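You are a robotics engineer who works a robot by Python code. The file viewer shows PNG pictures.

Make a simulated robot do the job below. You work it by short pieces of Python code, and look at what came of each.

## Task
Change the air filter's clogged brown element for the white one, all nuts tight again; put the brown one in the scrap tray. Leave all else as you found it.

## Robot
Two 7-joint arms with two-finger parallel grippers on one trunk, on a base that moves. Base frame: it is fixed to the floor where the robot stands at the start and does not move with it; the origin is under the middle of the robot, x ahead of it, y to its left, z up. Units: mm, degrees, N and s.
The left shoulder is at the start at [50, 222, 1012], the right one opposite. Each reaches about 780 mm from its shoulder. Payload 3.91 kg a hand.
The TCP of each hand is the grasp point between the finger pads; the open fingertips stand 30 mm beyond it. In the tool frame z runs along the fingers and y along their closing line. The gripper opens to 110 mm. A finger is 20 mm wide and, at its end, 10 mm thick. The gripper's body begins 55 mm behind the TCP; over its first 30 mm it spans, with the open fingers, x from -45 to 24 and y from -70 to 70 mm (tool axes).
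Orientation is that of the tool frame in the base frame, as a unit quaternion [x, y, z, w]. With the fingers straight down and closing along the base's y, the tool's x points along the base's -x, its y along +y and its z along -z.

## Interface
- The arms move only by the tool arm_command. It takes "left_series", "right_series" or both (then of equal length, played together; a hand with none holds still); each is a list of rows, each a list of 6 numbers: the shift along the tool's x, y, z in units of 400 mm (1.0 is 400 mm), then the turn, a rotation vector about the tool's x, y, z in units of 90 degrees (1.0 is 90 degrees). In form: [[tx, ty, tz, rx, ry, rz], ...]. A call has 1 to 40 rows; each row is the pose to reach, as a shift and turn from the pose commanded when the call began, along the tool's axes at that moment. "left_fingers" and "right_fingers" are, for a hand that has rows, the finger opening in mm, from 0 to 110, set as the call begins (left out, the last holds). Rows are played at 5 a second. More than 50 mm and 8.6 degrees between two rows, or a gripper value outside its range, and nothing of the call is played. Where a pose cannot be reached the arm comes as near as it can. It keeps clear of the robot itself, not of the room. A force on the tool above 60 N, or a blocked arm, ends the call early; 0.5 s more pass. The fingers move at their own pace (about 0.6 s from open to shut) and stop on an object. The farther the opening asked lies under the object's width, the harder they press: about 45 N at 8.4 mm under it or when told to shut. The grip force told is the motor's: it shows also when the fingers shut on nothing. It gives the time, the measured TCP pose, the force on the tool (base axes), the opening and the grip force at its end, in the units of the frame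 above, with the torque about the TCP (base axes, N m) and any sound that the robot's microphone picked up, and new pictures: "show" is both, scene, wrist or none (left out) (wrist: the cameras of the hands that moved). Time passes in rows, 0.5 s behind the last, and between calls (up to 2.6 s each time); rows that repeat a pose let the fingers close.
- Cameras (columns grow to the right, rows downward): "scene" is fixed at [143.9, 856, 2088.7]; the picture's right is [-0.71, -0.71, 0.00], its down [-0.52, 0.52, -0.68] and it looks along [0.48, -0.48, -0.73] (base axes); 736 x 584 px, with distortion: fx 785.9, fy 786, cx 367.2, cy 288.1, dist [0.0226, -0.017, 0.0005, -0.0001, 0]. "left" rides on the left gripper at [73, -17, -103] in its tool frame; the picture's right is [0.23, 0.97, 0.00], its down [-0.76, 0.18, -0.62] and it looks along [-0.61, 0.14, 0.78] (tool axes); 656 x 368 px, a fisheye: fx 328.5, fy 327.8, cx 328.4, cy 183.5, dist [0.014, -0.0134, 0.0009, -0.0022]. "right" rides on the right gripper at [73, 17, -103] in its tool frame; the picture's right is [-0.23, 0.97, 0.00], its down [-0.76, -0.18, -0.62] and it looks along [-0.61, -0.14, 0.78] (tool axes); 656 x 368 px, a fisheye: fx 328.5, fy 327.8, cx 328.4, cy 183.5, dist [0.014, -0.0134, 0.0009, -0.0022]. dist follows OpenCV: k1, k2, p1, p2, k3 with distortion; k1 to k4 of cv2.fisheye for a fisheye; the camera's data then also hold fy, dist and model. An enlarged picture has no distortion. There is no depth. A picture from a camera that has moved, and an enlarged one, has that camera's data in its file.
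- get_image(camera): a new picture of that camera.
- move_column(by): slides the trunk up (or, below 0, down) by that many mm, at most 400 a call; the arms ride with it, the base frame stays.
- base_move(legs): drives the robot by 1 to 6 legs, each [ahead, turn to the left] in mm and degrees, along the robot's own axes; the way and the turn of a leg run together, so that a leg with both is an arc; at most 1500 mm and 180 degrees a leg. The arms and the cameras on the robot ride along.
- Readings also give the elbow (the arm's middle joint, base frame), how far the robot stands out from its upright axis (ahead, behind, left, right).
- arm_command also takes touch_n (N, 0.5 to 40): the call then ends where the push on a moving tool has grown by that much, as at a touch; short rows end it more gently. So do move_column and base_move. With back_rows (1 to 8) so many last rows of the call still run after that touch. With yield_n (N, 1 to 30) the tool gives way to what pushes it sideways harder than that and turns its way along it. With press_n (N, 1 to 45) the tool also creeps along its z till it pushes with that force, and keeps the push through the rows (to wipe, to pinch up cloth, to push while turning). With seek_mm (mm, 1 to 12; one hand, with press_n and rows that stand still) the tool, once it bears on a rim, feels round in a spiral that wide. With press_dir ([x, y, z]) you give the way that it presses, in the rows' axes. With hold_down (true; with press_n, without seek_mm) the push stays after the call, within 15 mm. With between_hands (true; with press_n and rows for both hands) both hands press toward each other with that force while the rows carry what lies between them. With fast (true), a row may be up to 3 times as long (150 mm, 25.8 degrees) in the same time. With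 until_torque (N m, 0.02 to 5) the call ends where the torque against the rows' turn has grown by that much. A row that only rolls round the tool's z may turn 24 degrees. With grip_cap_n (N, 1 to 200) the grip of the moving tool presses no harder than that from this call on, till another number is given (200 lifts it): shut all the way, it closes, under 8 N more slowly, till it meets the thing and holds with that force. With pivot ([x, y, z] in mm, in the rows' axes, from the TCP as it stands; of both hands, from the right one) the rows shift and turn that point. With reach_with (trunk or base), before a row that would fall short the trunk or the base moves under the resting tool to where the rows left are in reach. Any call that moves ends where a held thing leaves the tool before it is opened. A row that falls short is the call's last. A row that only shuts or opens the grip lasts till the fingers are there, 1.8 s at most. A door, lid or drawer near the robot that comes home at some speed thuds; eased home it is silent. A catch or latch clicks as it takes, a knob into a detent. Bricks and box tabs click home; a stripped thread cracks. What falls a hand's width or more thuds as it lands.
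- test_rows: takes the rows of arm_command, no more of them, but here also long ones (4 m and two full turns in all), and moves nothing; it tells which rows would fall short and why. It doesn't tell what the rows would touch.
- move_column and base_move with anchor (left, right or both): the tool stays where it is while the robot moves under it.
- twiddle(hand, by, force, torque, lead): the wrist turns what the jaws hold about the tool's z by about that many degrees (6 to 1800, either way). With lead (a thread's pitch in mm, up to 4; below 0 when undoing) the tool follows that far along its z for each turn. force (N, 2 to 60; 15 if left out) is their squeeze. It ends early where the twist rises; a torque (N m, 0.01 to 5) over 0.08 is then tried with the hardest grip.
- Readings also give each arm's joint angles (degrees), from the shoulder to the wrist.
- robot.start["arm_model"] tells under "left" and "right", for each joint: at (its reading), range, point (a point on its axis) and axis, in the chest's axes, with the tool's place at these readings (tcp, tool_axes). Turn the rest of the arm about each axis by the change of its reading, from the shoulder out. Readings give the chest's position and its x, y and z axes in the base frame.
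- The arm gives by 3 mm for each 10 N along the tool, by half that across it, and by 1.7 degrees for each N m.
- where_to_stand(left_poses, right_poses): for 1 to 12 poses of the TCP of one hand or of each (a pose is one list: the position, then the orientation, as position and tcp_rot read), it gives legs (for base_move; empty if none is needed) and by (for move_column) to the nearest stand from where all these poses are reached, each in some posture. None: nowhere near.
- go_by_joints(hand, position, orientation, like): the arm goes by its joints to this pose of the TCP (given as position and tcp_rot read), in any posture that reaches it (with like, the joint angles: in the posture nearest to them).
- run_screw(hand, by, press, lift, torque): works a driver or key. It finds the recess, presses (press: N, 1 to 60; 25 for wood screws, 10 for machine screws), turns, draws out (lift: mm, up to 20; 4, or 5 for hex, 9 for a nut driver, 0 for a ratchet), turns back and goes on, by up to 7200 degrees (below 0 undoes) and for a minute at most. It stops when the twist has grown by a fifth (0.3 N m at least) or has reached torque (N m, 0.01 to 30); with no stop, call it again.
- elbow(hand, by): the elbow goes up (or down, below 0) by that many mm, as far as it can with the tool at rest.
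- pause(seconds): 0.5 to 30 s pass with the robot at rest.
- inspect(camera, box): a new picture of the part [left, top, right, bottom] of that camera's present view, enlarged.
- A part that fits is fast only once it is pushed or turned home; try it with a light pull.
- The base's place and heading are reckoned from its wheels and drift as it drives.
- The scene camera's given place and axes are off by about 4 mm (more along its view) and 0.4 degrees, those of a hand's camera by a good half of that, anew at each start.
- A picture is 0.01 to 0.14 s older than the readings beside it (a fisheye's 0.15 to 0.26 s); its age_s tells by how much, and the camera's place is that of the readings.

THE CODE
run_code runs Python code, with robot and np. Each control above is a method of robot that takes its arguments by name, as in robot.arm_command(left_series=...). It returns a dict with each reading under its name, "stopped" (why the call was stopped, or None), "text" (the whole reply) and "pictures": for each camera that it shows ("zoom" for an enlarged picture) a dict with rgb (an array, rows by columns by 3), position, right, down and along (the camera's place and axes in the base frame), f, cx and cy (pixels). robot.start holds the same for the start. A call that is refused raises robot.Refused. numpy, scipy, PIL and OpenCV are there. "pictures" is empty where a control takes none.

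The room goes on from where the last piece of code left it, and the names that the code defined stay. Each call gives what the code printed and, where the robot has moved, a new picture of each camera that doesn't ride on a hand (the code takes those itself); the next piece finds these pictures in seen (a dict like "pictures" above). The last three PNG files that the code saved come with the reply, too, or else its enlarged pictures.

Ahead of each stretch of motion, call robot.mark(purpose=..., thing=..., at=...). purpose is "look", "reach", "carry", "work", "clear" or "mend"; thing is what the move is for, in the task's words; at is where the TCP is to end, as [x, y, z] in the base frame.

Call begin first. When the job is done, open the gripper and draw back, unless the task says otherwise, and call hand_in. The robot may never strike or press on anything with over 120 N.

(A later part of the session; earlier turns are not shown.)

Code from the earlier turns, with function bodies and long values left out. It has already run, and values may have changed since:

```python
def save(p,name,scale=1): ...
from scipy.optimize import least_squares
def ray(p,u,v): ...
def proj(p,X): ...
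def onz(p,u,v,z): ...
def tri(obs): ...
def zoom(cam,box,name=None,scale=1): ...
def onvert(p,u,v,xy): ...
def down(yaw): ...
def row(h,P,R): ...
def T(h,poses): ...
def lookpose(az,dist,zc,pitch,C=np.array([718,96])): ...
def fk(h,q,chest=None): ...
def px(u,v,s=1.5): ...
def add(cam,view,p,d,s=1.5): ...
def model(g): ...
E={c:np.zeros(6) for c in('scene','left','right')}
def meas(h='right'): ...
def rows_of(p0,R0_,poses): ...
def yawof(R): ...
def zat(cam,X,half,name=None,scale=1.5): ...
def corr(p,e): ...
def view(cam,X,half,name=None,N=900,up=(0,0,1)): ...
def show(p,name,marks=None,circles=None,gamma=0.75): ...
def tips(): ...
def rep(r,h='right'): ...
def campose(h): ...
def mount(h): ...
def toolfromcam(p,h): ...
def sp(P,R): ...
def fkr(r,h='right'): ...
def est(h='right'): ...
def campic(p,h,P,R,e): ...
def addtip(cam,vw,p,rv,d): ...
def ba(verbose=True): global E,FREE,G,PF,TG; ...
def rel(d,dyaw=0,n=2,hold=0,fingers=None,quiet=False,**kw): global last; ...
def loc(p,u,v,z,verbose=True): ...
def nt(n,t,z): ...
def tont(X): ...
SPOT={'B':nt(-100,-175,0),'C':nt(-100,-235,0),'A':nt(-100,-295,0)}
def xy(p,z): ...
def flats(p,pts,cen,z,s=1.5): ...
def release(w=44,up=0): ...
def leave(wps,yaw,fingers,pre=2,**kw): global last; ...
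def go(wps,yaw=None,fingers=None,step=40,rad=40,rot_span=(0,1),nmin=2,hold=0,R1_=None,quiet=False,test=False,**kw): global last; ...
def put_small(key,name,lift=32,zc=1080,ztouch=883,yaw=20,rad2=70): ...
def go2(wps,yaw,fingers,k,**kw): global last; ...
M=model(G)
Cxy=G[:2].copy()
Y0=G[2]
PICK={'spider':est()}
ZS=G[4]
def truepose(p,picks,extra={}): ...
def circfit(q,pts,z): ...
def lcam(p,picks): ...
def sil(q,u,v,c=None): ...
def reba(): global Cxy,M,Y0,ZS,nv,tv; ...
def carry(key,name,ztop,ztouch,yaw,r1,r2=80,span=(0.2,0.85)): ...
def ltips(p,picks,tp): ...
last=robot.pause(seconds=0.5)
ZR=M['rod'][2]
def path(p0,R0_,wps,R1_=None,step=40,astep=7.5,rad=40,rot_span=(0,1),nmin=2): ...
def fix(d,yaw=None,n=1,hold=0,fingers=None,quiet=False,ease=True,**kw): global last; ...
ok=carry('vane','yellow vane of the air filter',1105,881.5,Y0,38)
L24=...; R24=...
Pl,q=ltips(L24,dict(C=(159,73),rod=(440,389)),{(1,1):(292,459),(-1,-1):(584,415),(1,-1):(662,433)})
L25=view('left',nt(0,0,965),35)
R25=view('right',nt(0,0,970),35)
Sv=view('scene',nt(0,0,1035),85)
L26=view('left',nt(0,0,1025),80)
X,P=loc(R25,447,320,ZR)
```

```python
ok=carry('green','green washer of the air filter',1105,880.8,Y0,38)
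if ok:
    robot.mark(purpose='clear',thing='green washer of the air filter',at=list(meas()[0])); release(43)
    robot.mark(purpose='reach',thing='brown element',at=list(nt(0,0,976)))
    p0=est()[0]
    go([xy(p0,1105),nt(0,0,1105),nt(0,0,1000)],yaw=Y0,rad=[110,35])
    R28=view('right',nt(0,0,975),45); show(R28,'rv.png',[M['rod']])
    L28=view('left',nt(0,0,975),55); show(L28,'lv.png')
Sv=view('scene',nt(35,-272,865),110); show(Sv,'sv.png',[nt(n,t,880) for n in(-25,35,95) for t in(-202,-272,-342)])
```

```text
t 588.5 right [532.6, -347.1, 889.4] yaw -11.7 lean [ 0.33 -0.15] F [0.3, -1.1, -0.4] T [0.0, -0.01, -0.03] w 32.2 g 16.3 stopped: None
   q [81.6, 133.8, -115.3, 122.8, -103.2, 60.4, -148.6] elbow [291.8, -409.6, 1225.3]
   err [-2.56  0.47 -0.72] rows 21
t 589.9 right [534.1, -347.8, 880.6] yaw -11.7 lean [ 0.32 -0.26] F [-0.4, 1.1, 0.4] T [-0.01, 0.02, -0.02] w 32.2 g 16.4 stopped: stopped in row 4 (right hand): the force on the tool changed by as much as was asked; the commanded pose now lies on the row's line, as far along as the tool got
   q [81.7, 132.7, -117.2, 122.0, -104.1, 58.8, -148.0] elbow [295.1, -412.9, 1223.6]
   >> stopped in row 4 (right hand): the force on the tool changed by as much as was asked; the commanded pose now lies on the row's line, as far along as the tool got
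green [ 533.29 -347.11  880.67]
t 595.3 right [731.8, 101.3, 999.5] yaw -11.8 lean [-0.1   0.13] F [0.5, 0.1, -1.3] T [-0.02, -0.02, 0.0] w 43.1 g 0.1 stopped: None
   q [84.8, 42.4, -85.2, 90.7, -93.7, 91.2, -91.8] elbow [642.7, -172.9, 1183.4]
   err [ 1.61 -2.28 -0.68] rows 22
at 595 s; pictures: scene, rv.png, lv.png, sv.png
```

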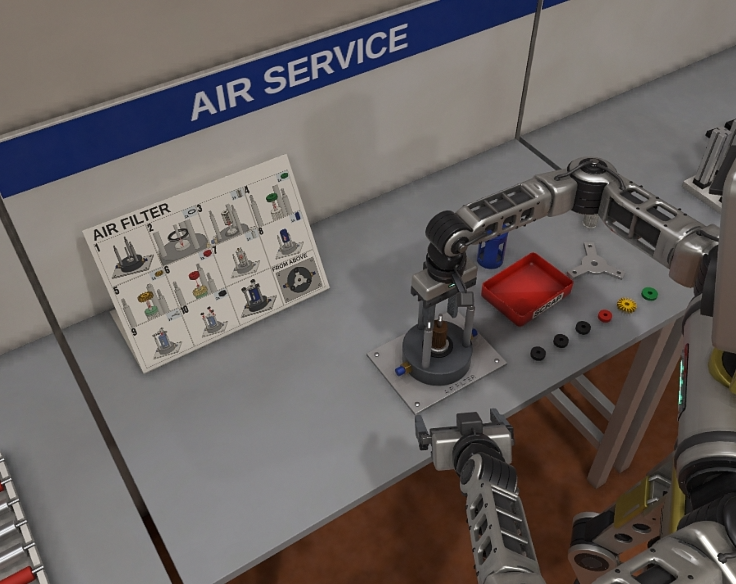

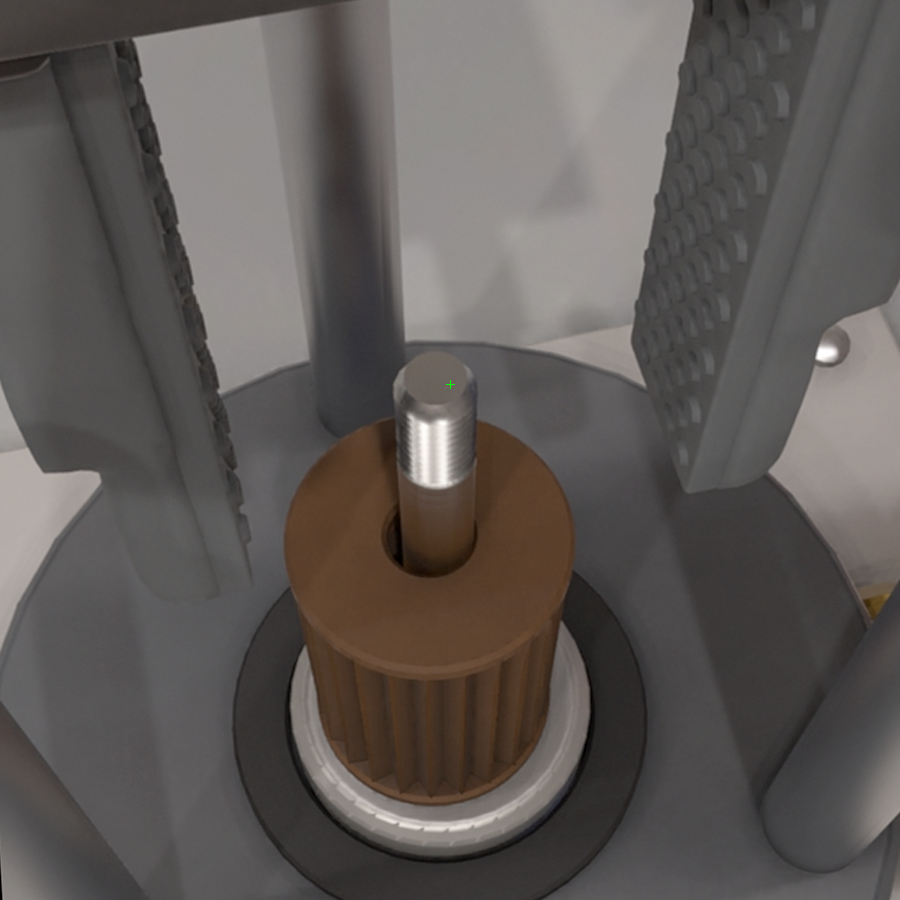

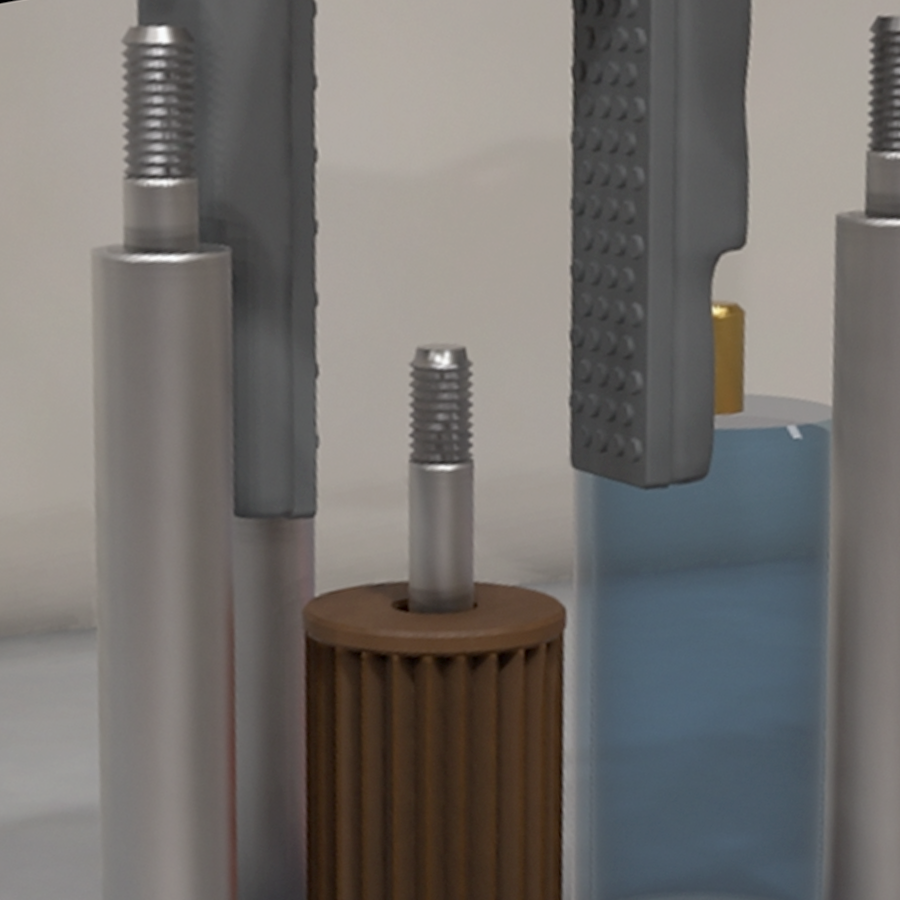

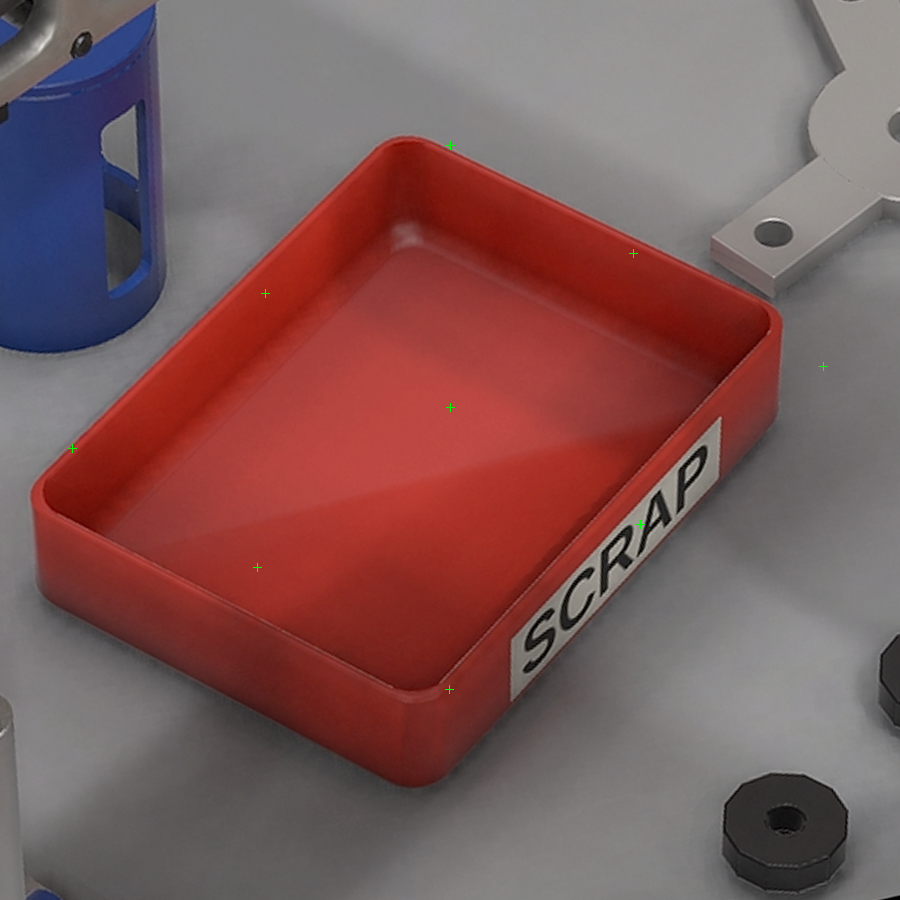

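```python
Pl,q=ltips(L28,dict(C=(159,30),rod=(440,348)),{(1,1):(316,516),(-1,-1):(571,466),(1,-1):(646,488)})
P,R=truepose(R28,dict(rod=(435,378),FR=(828,346)),)
X,P2=loc(R28,435,378,ZR); P=np.r_[(Cxy+P2[:2]-X[:2]),Pl[2]]; print(P)
fix(nt(0,0.4,976.3)-P,yaw=Y0,n=2,fingers=40)
rel([0,0,0],n=1,hold=2,fingers=15,grip_cap_n=18)
PICK['brown']=est(); print(PICK['brown'][0])
R29=view('right',nt(0,0,965),40); show(R29,'rv0.png',[M['rod']])
SPOT['brown']=nt(40,-264,0)
robot.mark(purpose='carry',thing='brown element',at=list(xy(SPOT['brown'],925)))
if 28<last['right_grip_width']<35:
    rel([0,0,45],n=4,touch_n=8)
    L29=view('left',nt(0,0,950),65); show(L29,'lv.png')
```

```text
lcam [-0.48  0.17  0.81 -0.03  0.   -0.03] [-0.54 -0.16  0.63  0.09]
left says tcp [731.9  101.55 999.28] [-0.03 -0.02 -0.14  0.01  0.14  0.01]
true [732.09 101.7  998.11] corr [ 0.06 -0.11 -1.21 -0.01 -0.09  0.07] res [ 0.46  0.73 -0.97 -1.47]
point [731.2  103.9  987.29] tcp [732.03 101.82 999.32] offset from axis [-0.82  2.06] offset from tcp [-0.84  2.08]
[731.26 102.01 999.28]
t 596.3 right [732.1, 103.6, 978.3] yaw -11.8 lean [-0.1   0.13] F [-0.4, 0.2, 1.0] T [-0.02, 0.0, 0.01] w 40.3 g 0.0 stopped: None
   q [82.7, 41.6, -86.1, 89.8, -95.4, 88.9, -91.8] elbow [646.6, -171.6, 1175.3]
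t 597.5 right [732.5, 103.4, 977.5] yaw -11.8 lean [-0.11  0.01] F [0.1, -0.4, -0.9] T [0.02, 0.02, -0.02] w 31.6 g 16.0 stopped: None
   q [82.7, 41.7, -86.1, 89.9, -95.4, 89.0, -91.8] elbow [646.6, -171.6, 1175.3]
[731.68 104.12 977.64]
t 599.7 right [730.9, 104.3, 1022.2] yaw -11.8 lean [-0.11  0.01] F [-0.1, -0.4, -0.6] T [-0.03, 0.05, -0.02] w 31.6 g 16.1 stopped: None
   q [86.9, 41.8, -83.8, 90.3, -92.3, 94.1, -91.5] elbow [644.5, -175.5, 1189.0]
at 600 s; pictures: scene, rv0.png, lv.png
```

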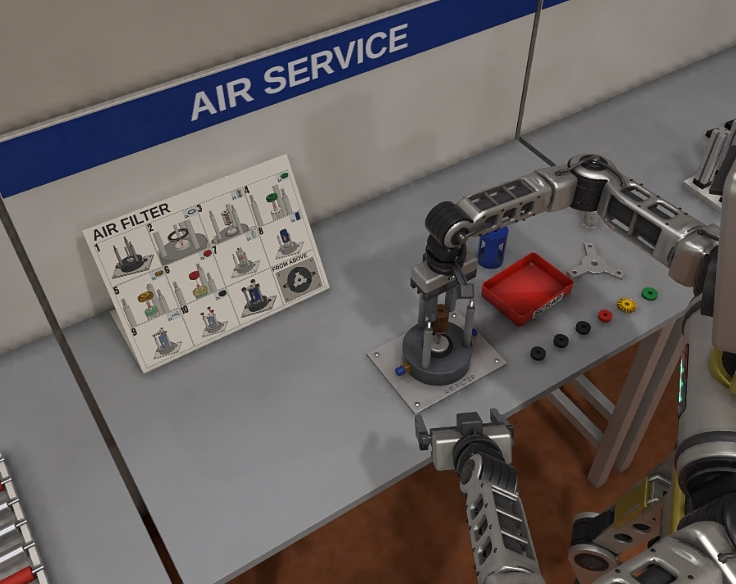

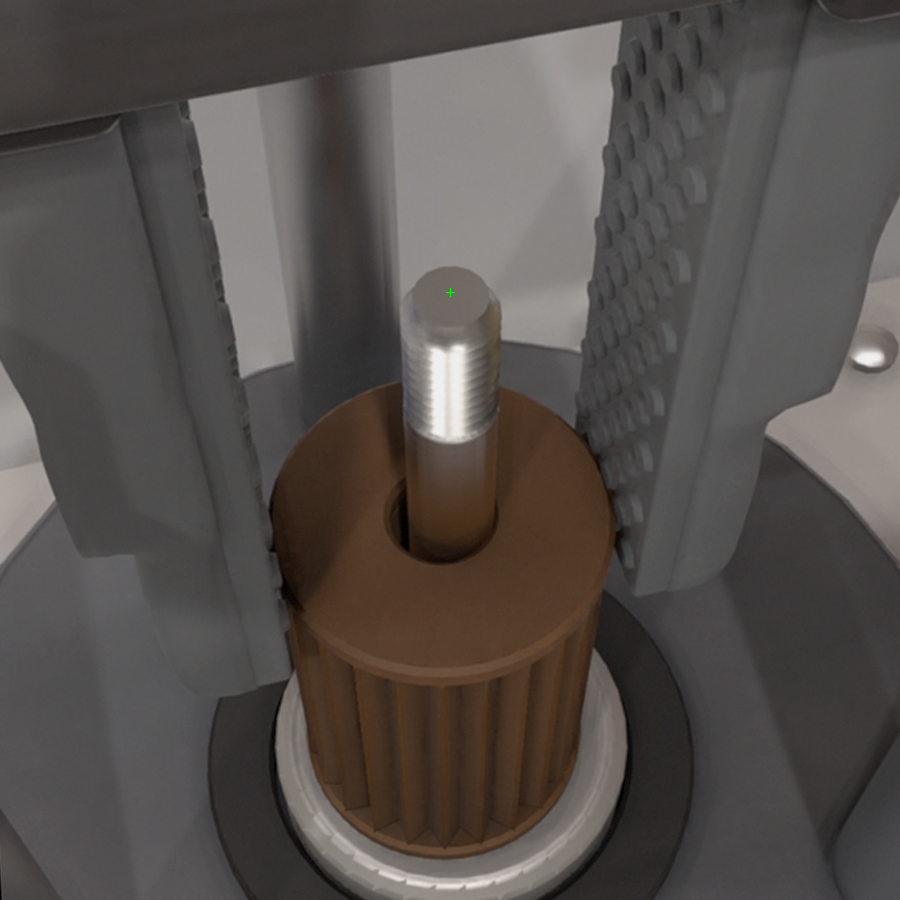

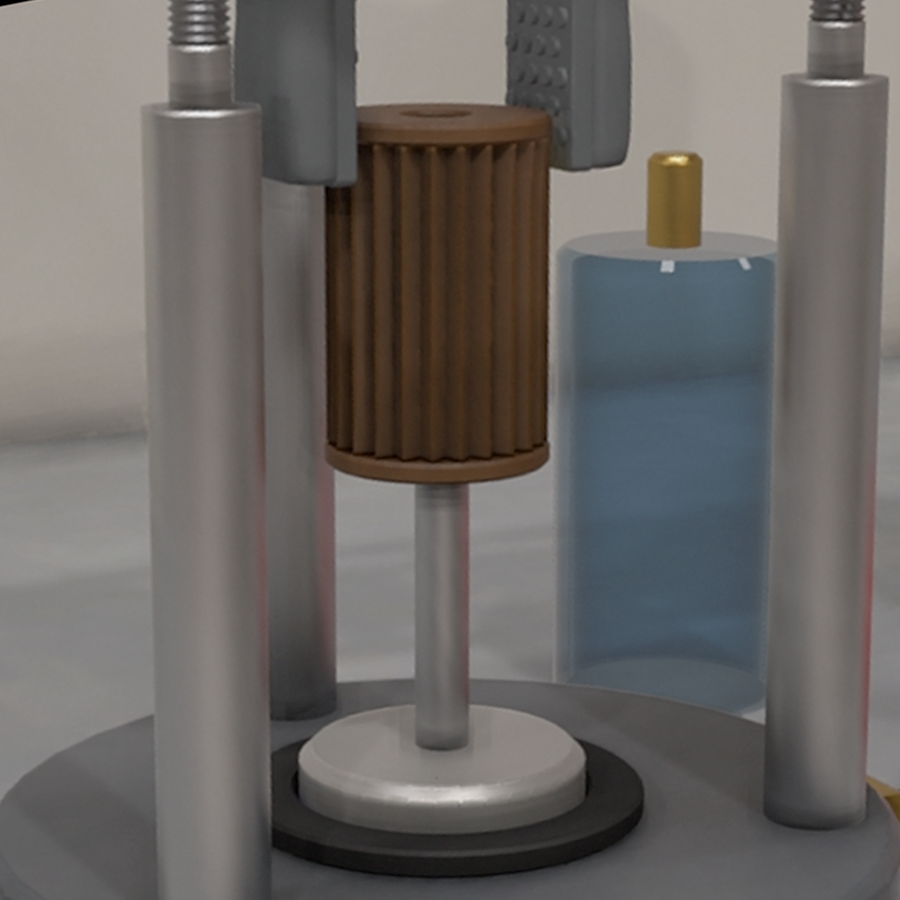

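```python
ok=carry('brown','brown element',1142,926,Y0,36,r2=100)
R30=view('right',xy(SPOT['brown'],880),90); show(R30,'rv.png')
Sw=view('scene',nt(126,-533,875),45); show(Sw,'sv.png')
Lw=view('left',nt(126,-533,875),70); show(Lw,'lv.png')
```

```text
t 603.1 right [717.7, -162.1, 935.3] yaw -11.4 lean [-0.11  0.01] F [-0.6, -1.3, -0.7] T [0.03, -0.01, 0.02] w 31.6 g 15.8 stopped: None
   q [74.9, 86.7, -90.3, 107.9, -95.5, 75.7, -118.5] elbow [526.3, -364.8, 1196.0]
   err [ 0.43  0.41 -0.09] rows 16
t 604.5 right [718.7, -162.1, 925.7] yaw -11.4 lean [-0.11  0.01] F [0.0, -0.2, 0.1] T [0.04, 0.01, 0.0] w 31.6 g 16.3 stopped: stopped in row 4 (right hand): the force on the tool changed by as much as was asked; the commanded pose now lies on the row's line, as far along as the tool got
   q [73.8, 86.2, -90.8, 107.3, -96.1, 74.2, -118.3] elbow [524.1, -363.1, 1196.4]
   >> stopped in row 4 (right hand): the force on the tool changed by as much as was asked; the commanded pose now lies on the row's line, as far along as the tool got
brown [ 717.86 -162.54  925.44]
at 604 s; pictures: scene, rv.png, sv.png, lv.png
```

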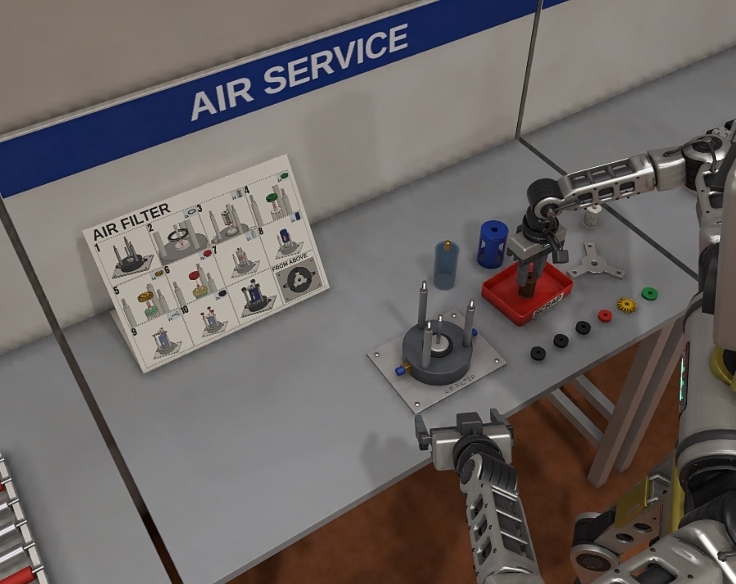

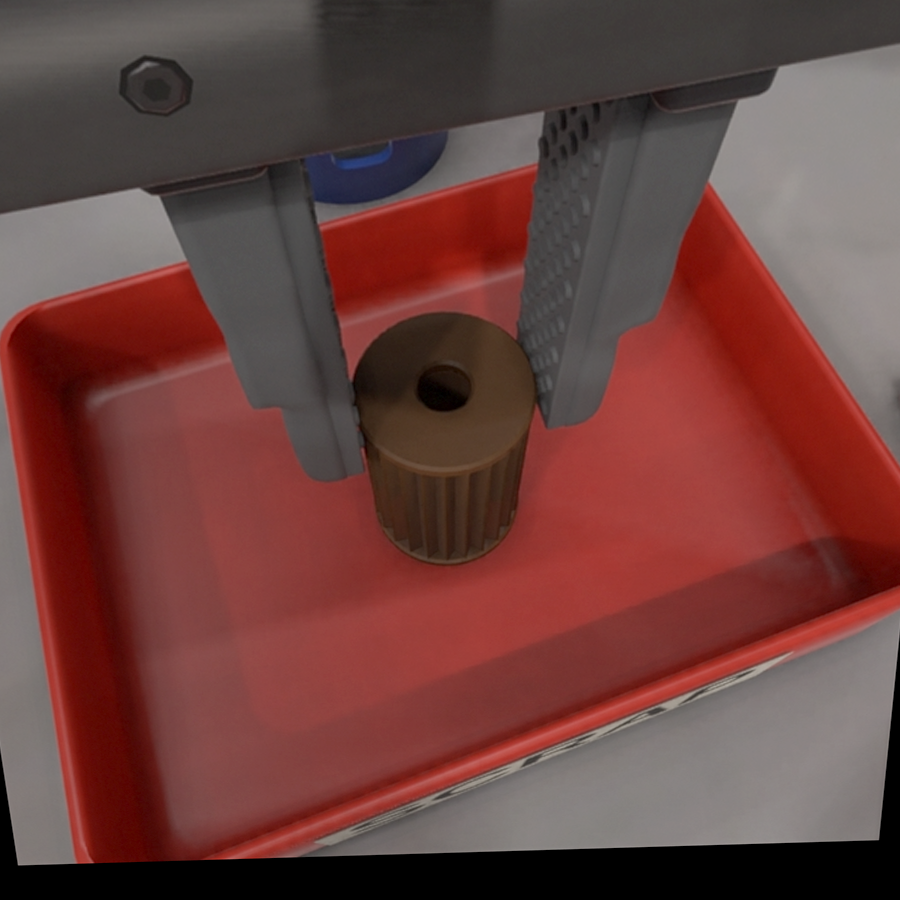

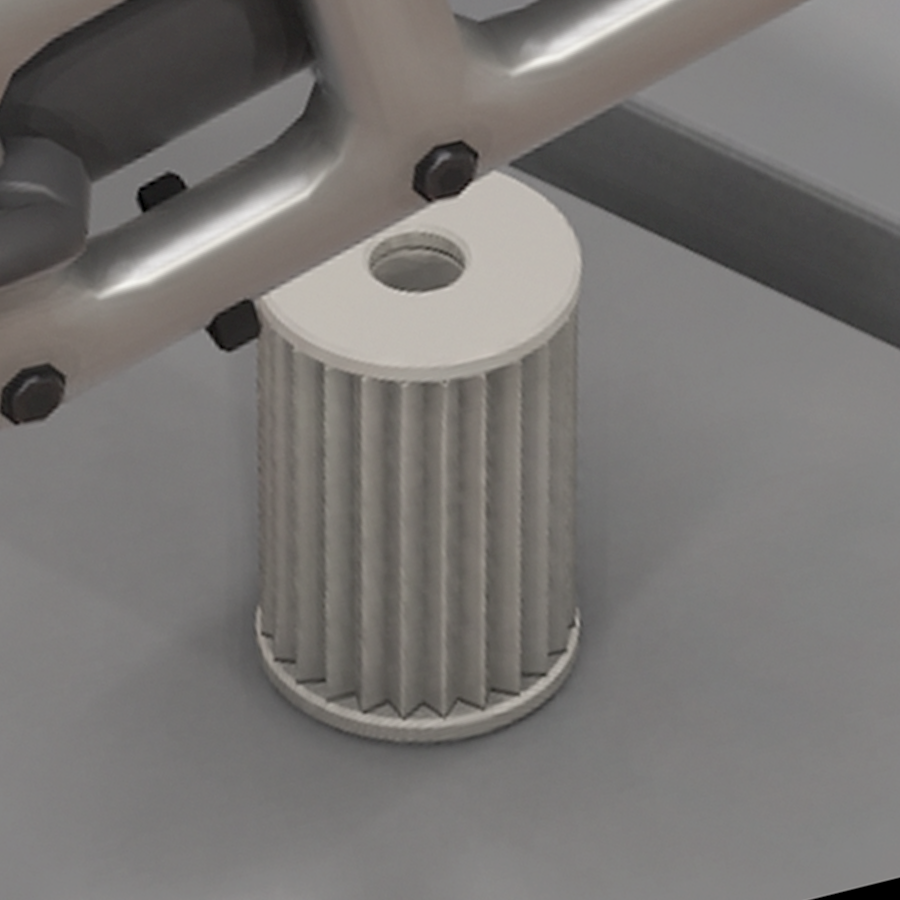

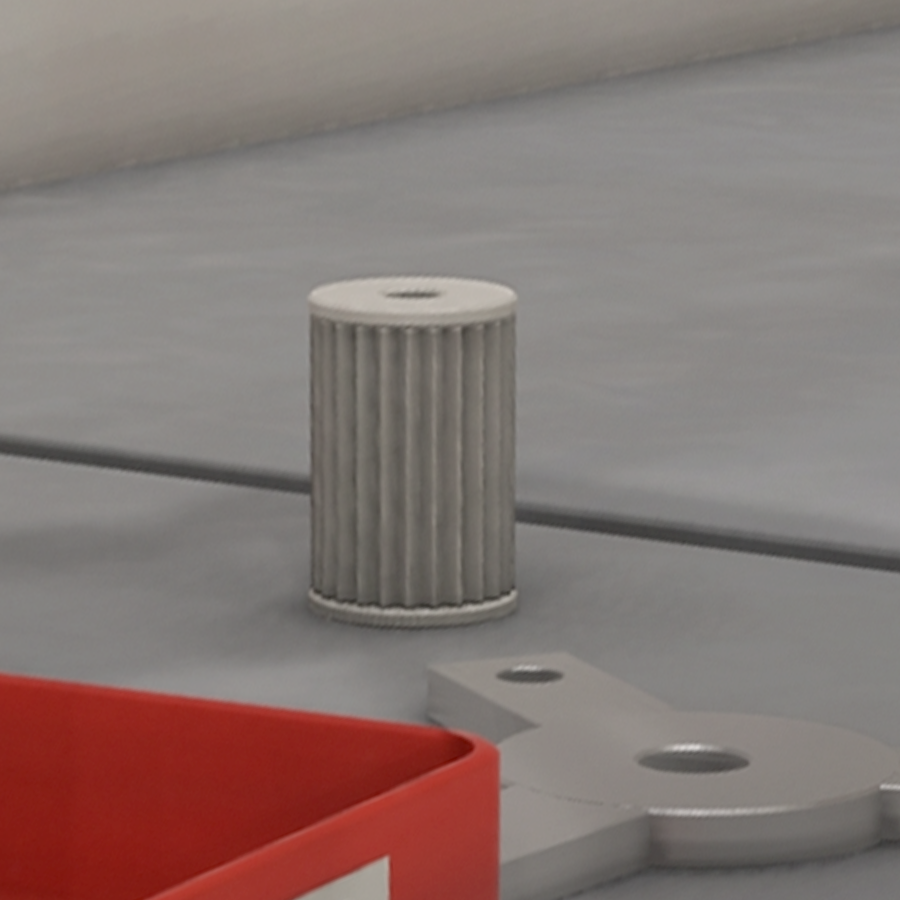

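```python
W=onz(corr(Sw,E['scene']),418,261,900); print(W,tri([(corr(Sw,E['scene']),418,261),(corr(Lw,E['left']),413,295)]))
robot.mark(purpose='clear',thing='brown element',at=list(meas()[0])); release(48)
robot.mark(purpose='reach',thing='white element',at=list(xy(W,921)))
p0=est()[0]
go([xy(p0,985),xy(W,985),xy(W,946)],yaw=-45,rad=[40,35],rot_span=(0.15,0.9))
R31=view('right',xy(W,890),40); show(R31,'rv.png',[W])
Lw=view('left',xy(W,900),70); show(Lw,'lv.png')
```

```text
[ 749.1  -441.45  900.  ] (array([ 750.71, -441.92,  899.21]), [1.26, 1.26])
t 607.8 right [748.5, -441.8, 945.6] yaw -44.8 lean [0.04 0.11] F [-0.2, 0.7, -1.0] T [0.0, 0.01, 0.02] w 47.7 g 0.1 stopped: None
   q [71.7, 98.2, -91.0, 65.3, -79.2, 73.8, -141.2] elbow [475.6, -393.7, 1209.9]
   err [-0.05  0.5  -0.1 ] rows 12
at 608 s; pictures: scene, rv.png, lv.png
```

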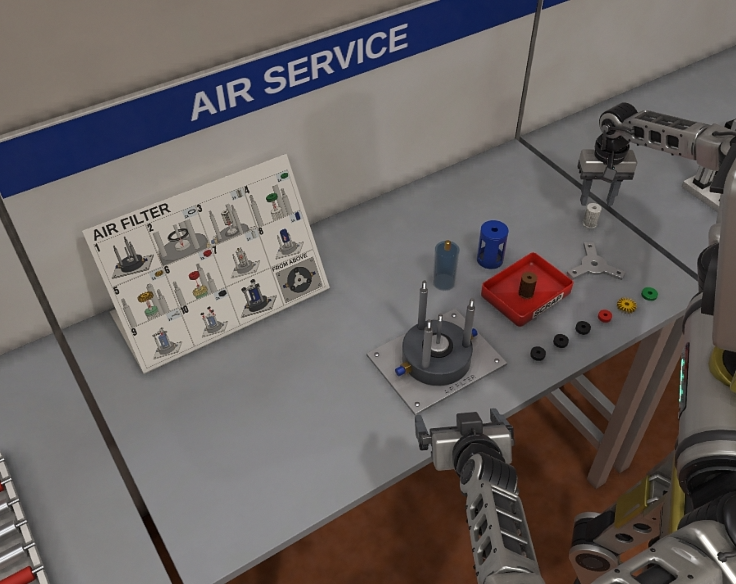

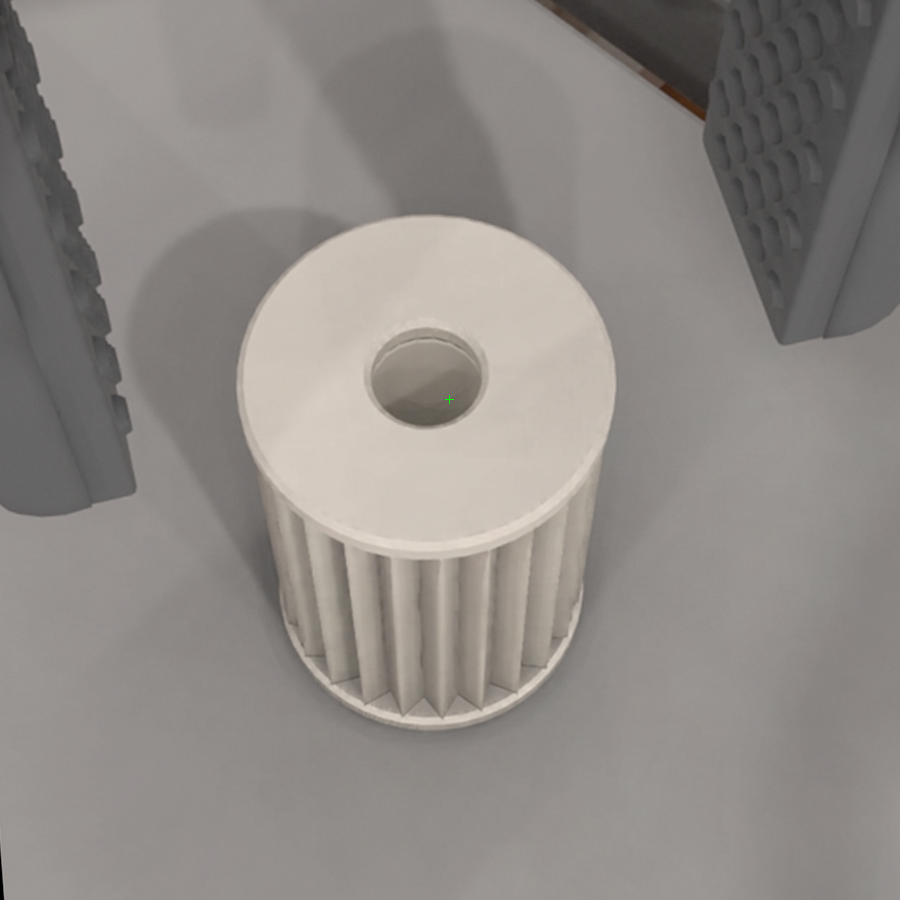

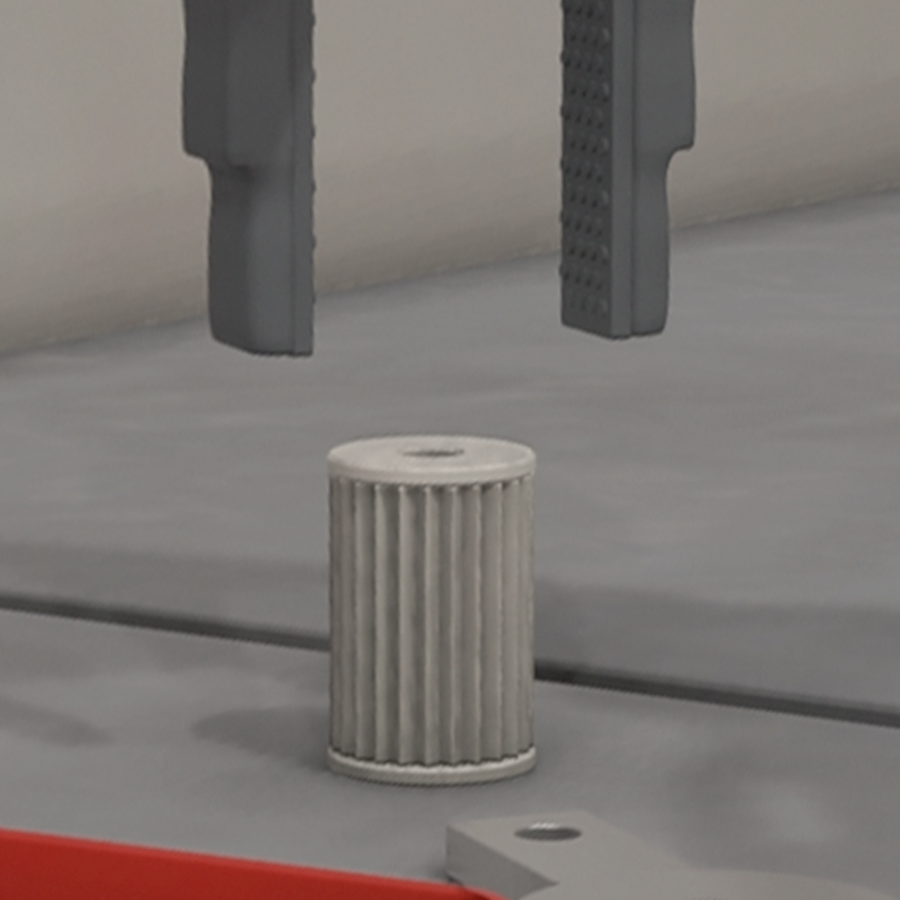

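```python
ztop=est()[0][2]-30-17.9
X,P=loc(R31,426,374,ztop)
fix([X[0]-P[0],X[1]-P[1],-26.9],yaw=-45,n=2,fingers=42)
rel([0,0,0],n=1,hold=3,fingers=15,grip_cap_n=22)
PICK['white']=est(); print(PICK['white'][0])
R32=view('right',xy(X,890),40); show(R32,'rv0.png')
Lw=view('left',xy(X,890),50); show(Lw,'lv0.png')
```

```text
point [ 751.52 -443.71  898.  ] tcp [ 749.05 -440.95  945.9 ] offset from axis [ 2.4  -2.87] offset from tcp [ 2.47 -2.75]
t 609.2 right [750.1, -443.9, 919.2] yaw -45.2 lean [ 0.36 -0.03] F [0.0, -0.7, -1.7] T [-0.01, 0.01, -0.01] w 42.7 g 0.1 stopped: None
   q [69.4, 96.2, -94.5, 63.0, -75.9, 68.7, -142.4] elbow [484.9, -389.8, 1211.1]
t 610.8 right [750.0, -444.0, 919.4] yaw -45.2 lean [ 0.36 -0.03] F [0.2, 0.7, -0.1] T [-0.02, 0.0, -0.01] w 30.7 g 22.5 stopped: None
   q [69.4, 96.3, -94.5, 63.0, -76.0, 68.7, -142.4] elbow [484.9, -389.8, 1211.1]
[ 749.82 -443.36  919.66]
at 611 s; pictures: scene, rv0.png, lv0.png
```

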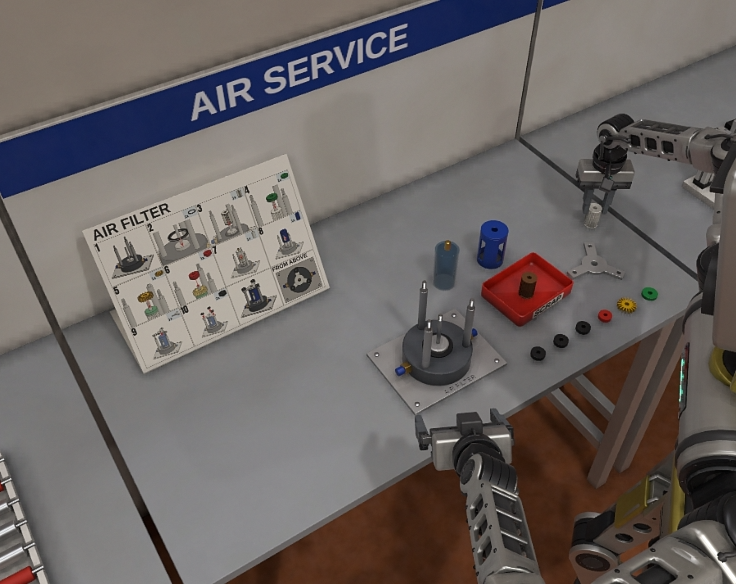

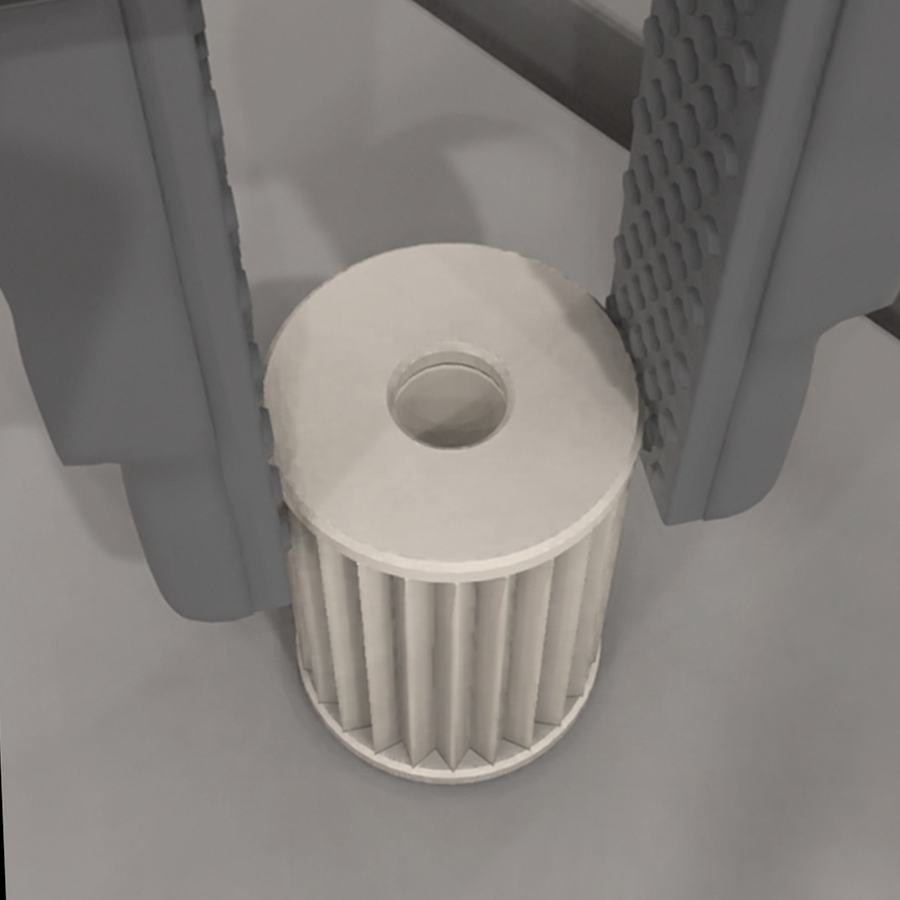

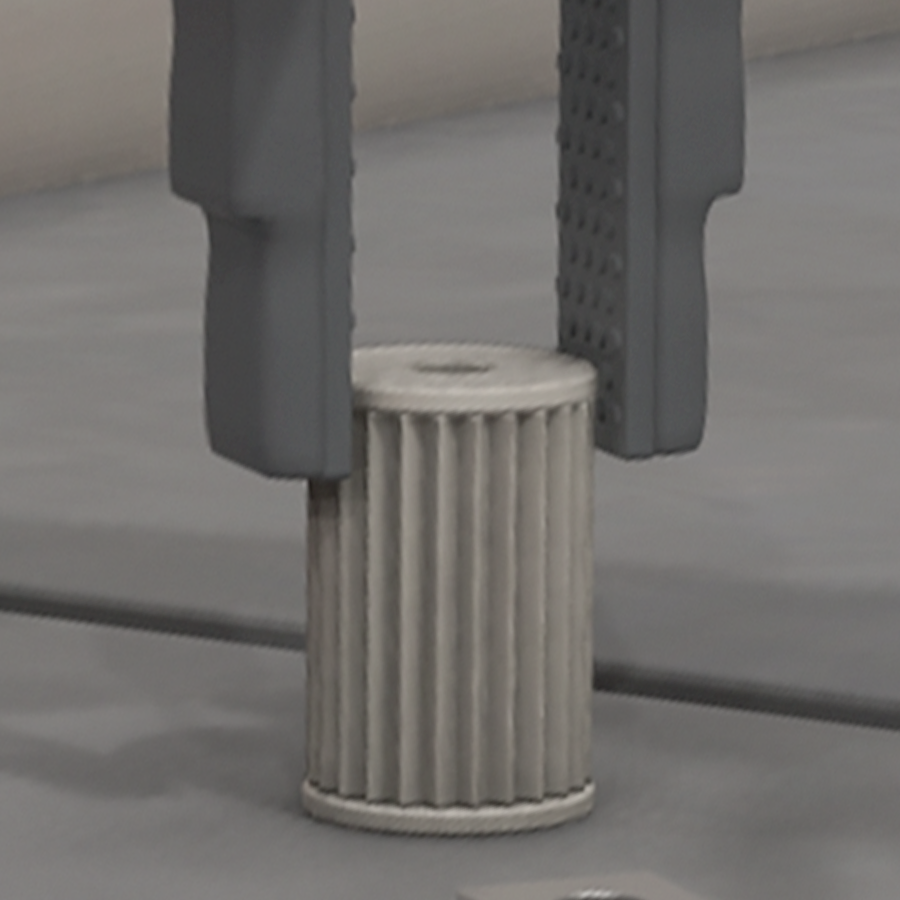

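```python
robot.mark(purpose='carry',thing='white element',at=list(nt(0,0,975)))
p0=est()[0]
go([xy(p0,1140),nt(0,0,1140),nt(0,0,1063)],yaw=Y0,rad=[190,38],rot_span=(0.1,0.8))
R33=view('right',nt(0,0,1010),72); show(R33,'rv.png',[M[k] for k in('A','B','C','rod')])
L33=view('left',nt(0,0,1010),45); show(L33,'lv.png')
S33=view('scene',nt(0,0,1005),45); show(S33,'sv.png',[M['rod']])
```

```text
t 615.5 right [731.4, 104.0, 1063.0] yaw -11.7 lean [-0.13 -0.1 ] F [-0.3, 0.5, 0.4] T [-0.01, 0.01, 0.0] w 30.7 g 22.3 stopped: None
   q [93.9, 41.6, -86.8, 89.7, -87.0, 96.0, -91.7] elbow [647.4, -170.3, 1224.1]
   err [ 0.23 -0.14 -0.97] rows 22
at 616 s; pictures: scene, rv.png, lv.png, sv.png
```

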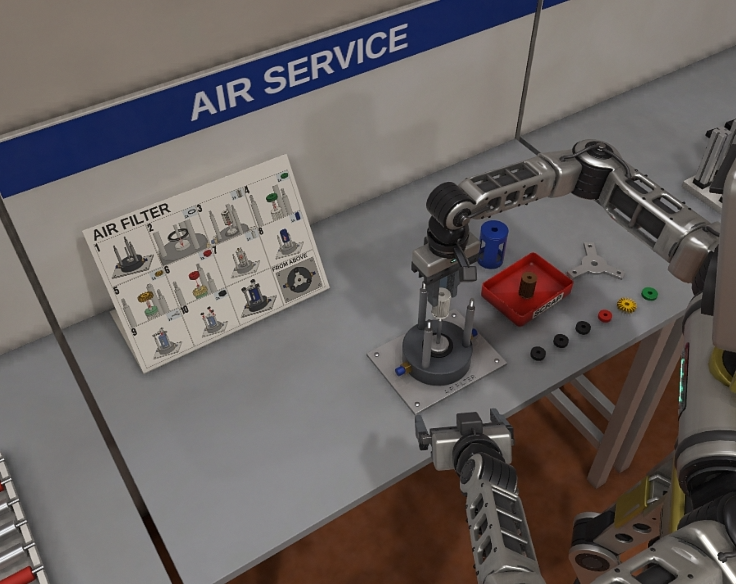

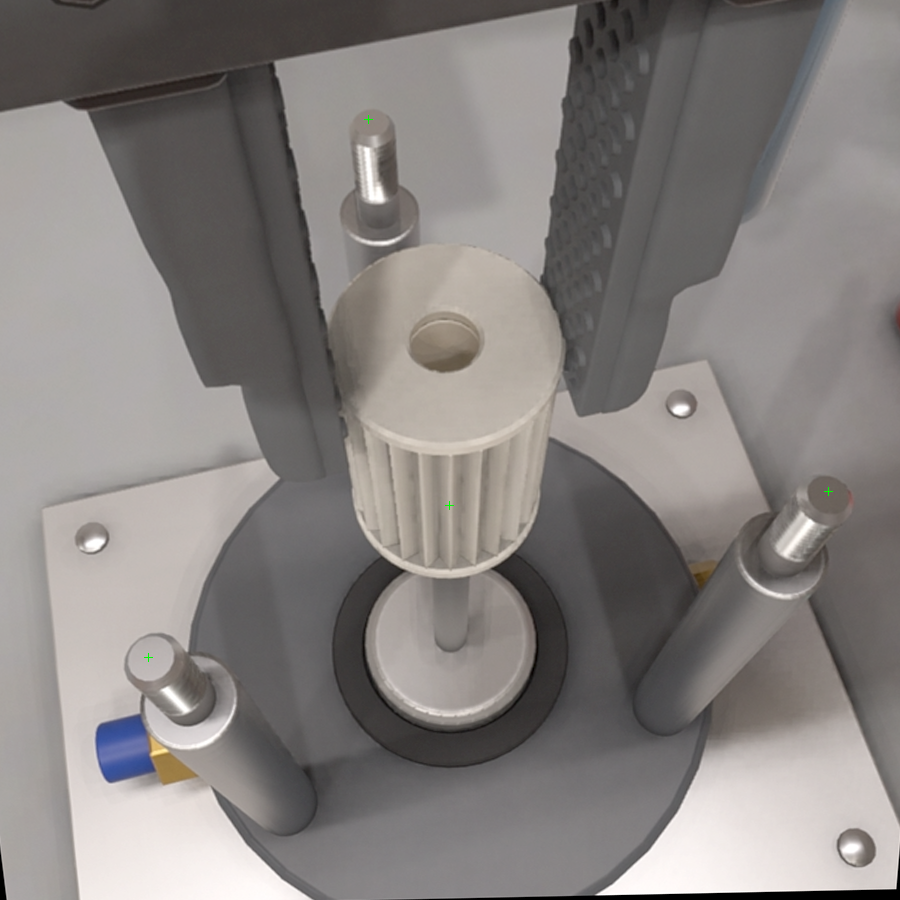

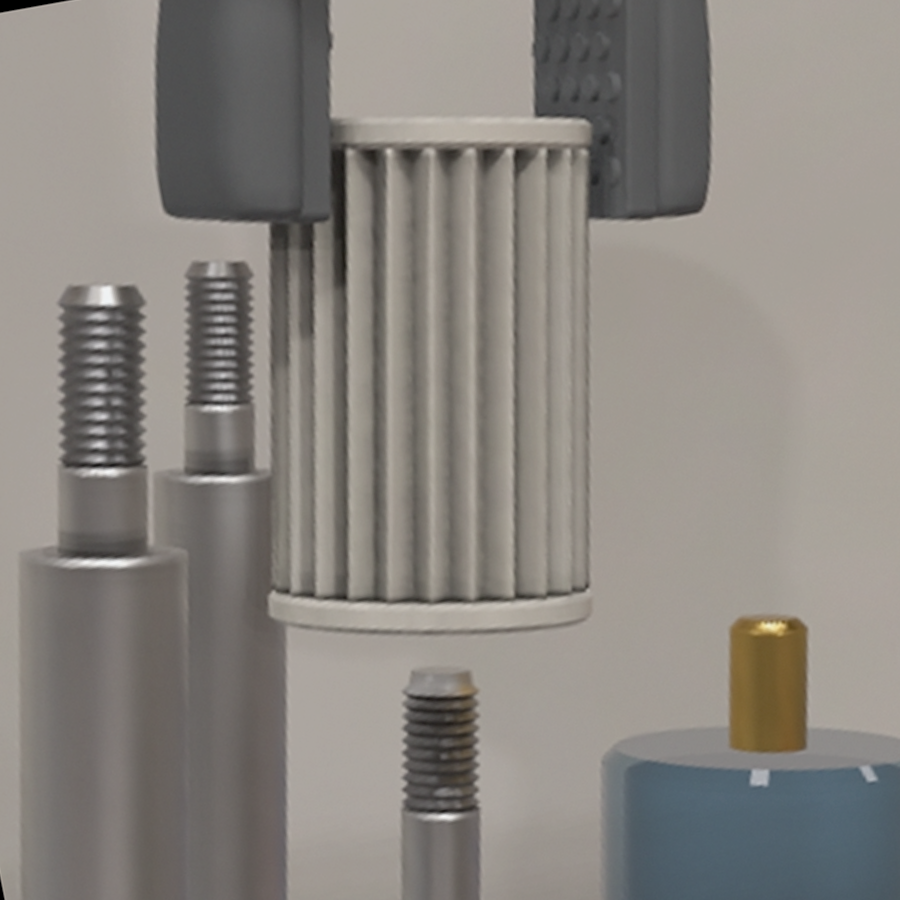

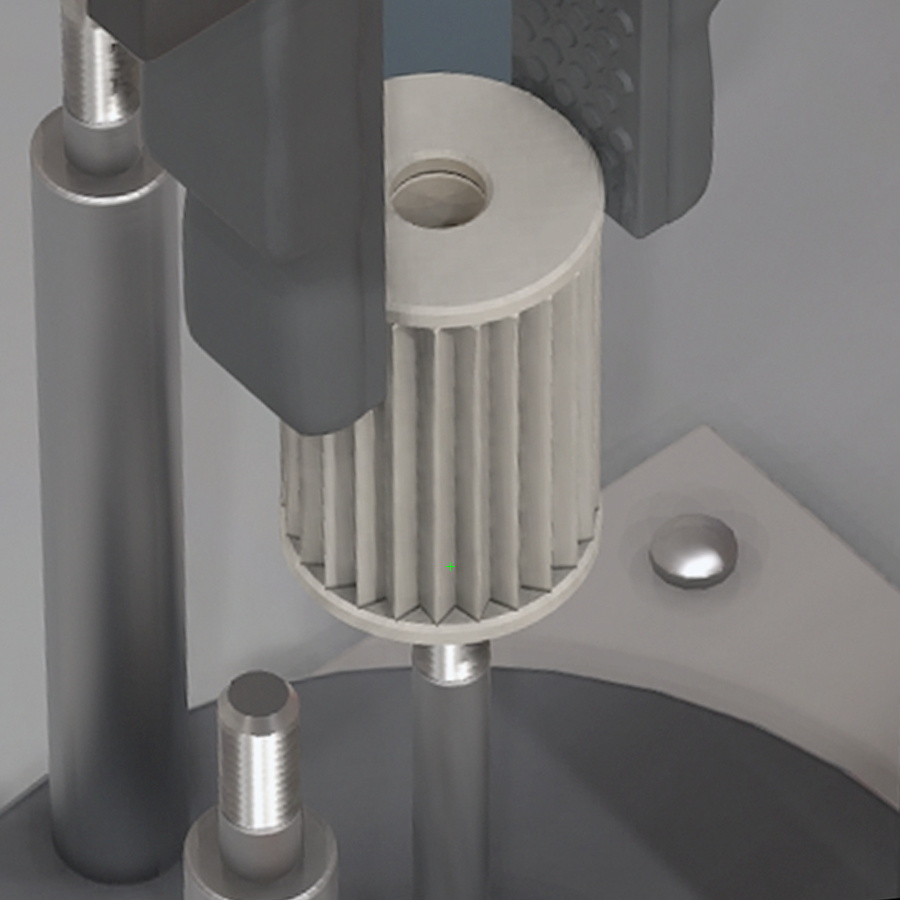

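```python
ql=lcam(L33,dict(C=(102,289),A=(218,264),rod=(441,671)))
lb=[sil(ql,269,615),sil(ql,592,615)]; lt=sil(ql,592,119); print(lb,lt)
zb=lb[0][1]; zt=lt[1]
P,R=truepose(R33,dict(A=(372,124),B=(828,496),C=(151,660),FL=(92,537),FR=(681,403),NR=(856,847)))
q=campic(R33,'right',P,R,E['right'])
top=onz(q,446,340,zt); print('top',top[:2]-Cxy, 'in tool',R.inv().apply(top-P))
def circfix(q,pts,z,r):
    X=np.array([onz(q,u,v,z)[:2] for u,v in pts])
    s=least_squares(lambda c:np.linalg.norm(X-c,axis=1)-r,Cxy); return s.x,s.fun
bot=circfix(q,[(354,497),(367,535),(400,566),(448,578),(500,562),(530,528),(540,495)],zb+0.4,16.1); print('bottom',bot[0]-Cxy,bot[1])
aL=Cxy-ql['position'][:2]; aL/=np.linalg.norm(aL); rL=np.array([aL[1],-aL[0]])
print('left-cam sideways of these:',(top[:2]-Cxy)@rL,(bot[0]-Cxy)@rL,'seen',(lb[0][0]+lb[1][0])/2)
qs=corr(S33,E['scene']); cs=onz(qs,259,694,ZS)-M['C']; print('scene C err',cs)
print('scene top',(onz(qs,441,191,zt)-cs)[:2]-Cxy)
```

```text
lcam [-0.31  0.31  0.76  0.01 -0.03 -0.04] [-0.23 -0.27  0.47 -0.27 -0.17  0.48]
[(-17.26, 993.01), (15.19, 992.99)] (15.09, 1042.67)
true [ 731.02  104.57 1062.17] corr [ 0.37  0.61  0.14 -0.02  0.04  0.08] res [-0.87 -0.   -0.17 -0.23  0.54 -0.02 -0.5   0.93  0.22 -0.01  0.67 -0.36]
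top [1.34 0.22] in tool [-0.82 -0.04 19.5 ]
bottom [1.09 0.31] [ 0.14 -0.04 -0.    0.06 -0.02 -0.1   0.21]
left-cam sideways of these: -1.0080368608345298 -0.9265573542800313 seen -1.035000000000001
scene C err [ 0.26 -0.56  0.  ]
scene top [0.71 0.67]
at 616 s; pictures: none, as the robot has not moved
```

```python
def insert(dxy,dz,n=8,touch=4,first=2.0,**kw):
    global last
    p0,R0_=est()
    zs=[first]+list(first+(dz-first)*np.arange(1,n+1)/n)
    rows=[[float(x) for x in list(R0_.inv().apply([dxy[0],dxy[1],-z])/400)+[0,0,0]] for z in zs]
    last=robot.arm_command(right_series=rows,touch_n=touch,**kw); rep(last); print('   went',est()[0]-p0)
insert([-1.1,-0.4],89.5,touch=4)
L34=view('left',nt(0,0,950),65); show(L34,'lv.png')
R34=view('right',nt(0,0,960),45); show(R34,'rv.png',[M['rod']])
```

```text
t 617.3 right [731.6, 103.4, 1044.3] yaw -11.7 lean [-0.24 -0.09] F [0.1, -0.4, 0.8] T [0.03, 0.0, -0.02] w 30.7 g 21.9 stopped: stopped in row 4 (right hand): the force on the tool changed by as much as was asked; the commanded pose now lies on the row's line, as far along as the tool got
   q [93.0, 41.9, -89.0, 90.2, -87.6, 93.2, -91.7] elbow [644.4, -171.1, 1220.2]
   >> stopped in row 4 (right hand): the force on the tool changed by as much as was asked; the commanded pose now lies on the row's line, as far along as the tool got
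   went [ -0.02  -0.24 -18.35]
at 617 s; pictures: scene, lv.png, rv.png
```

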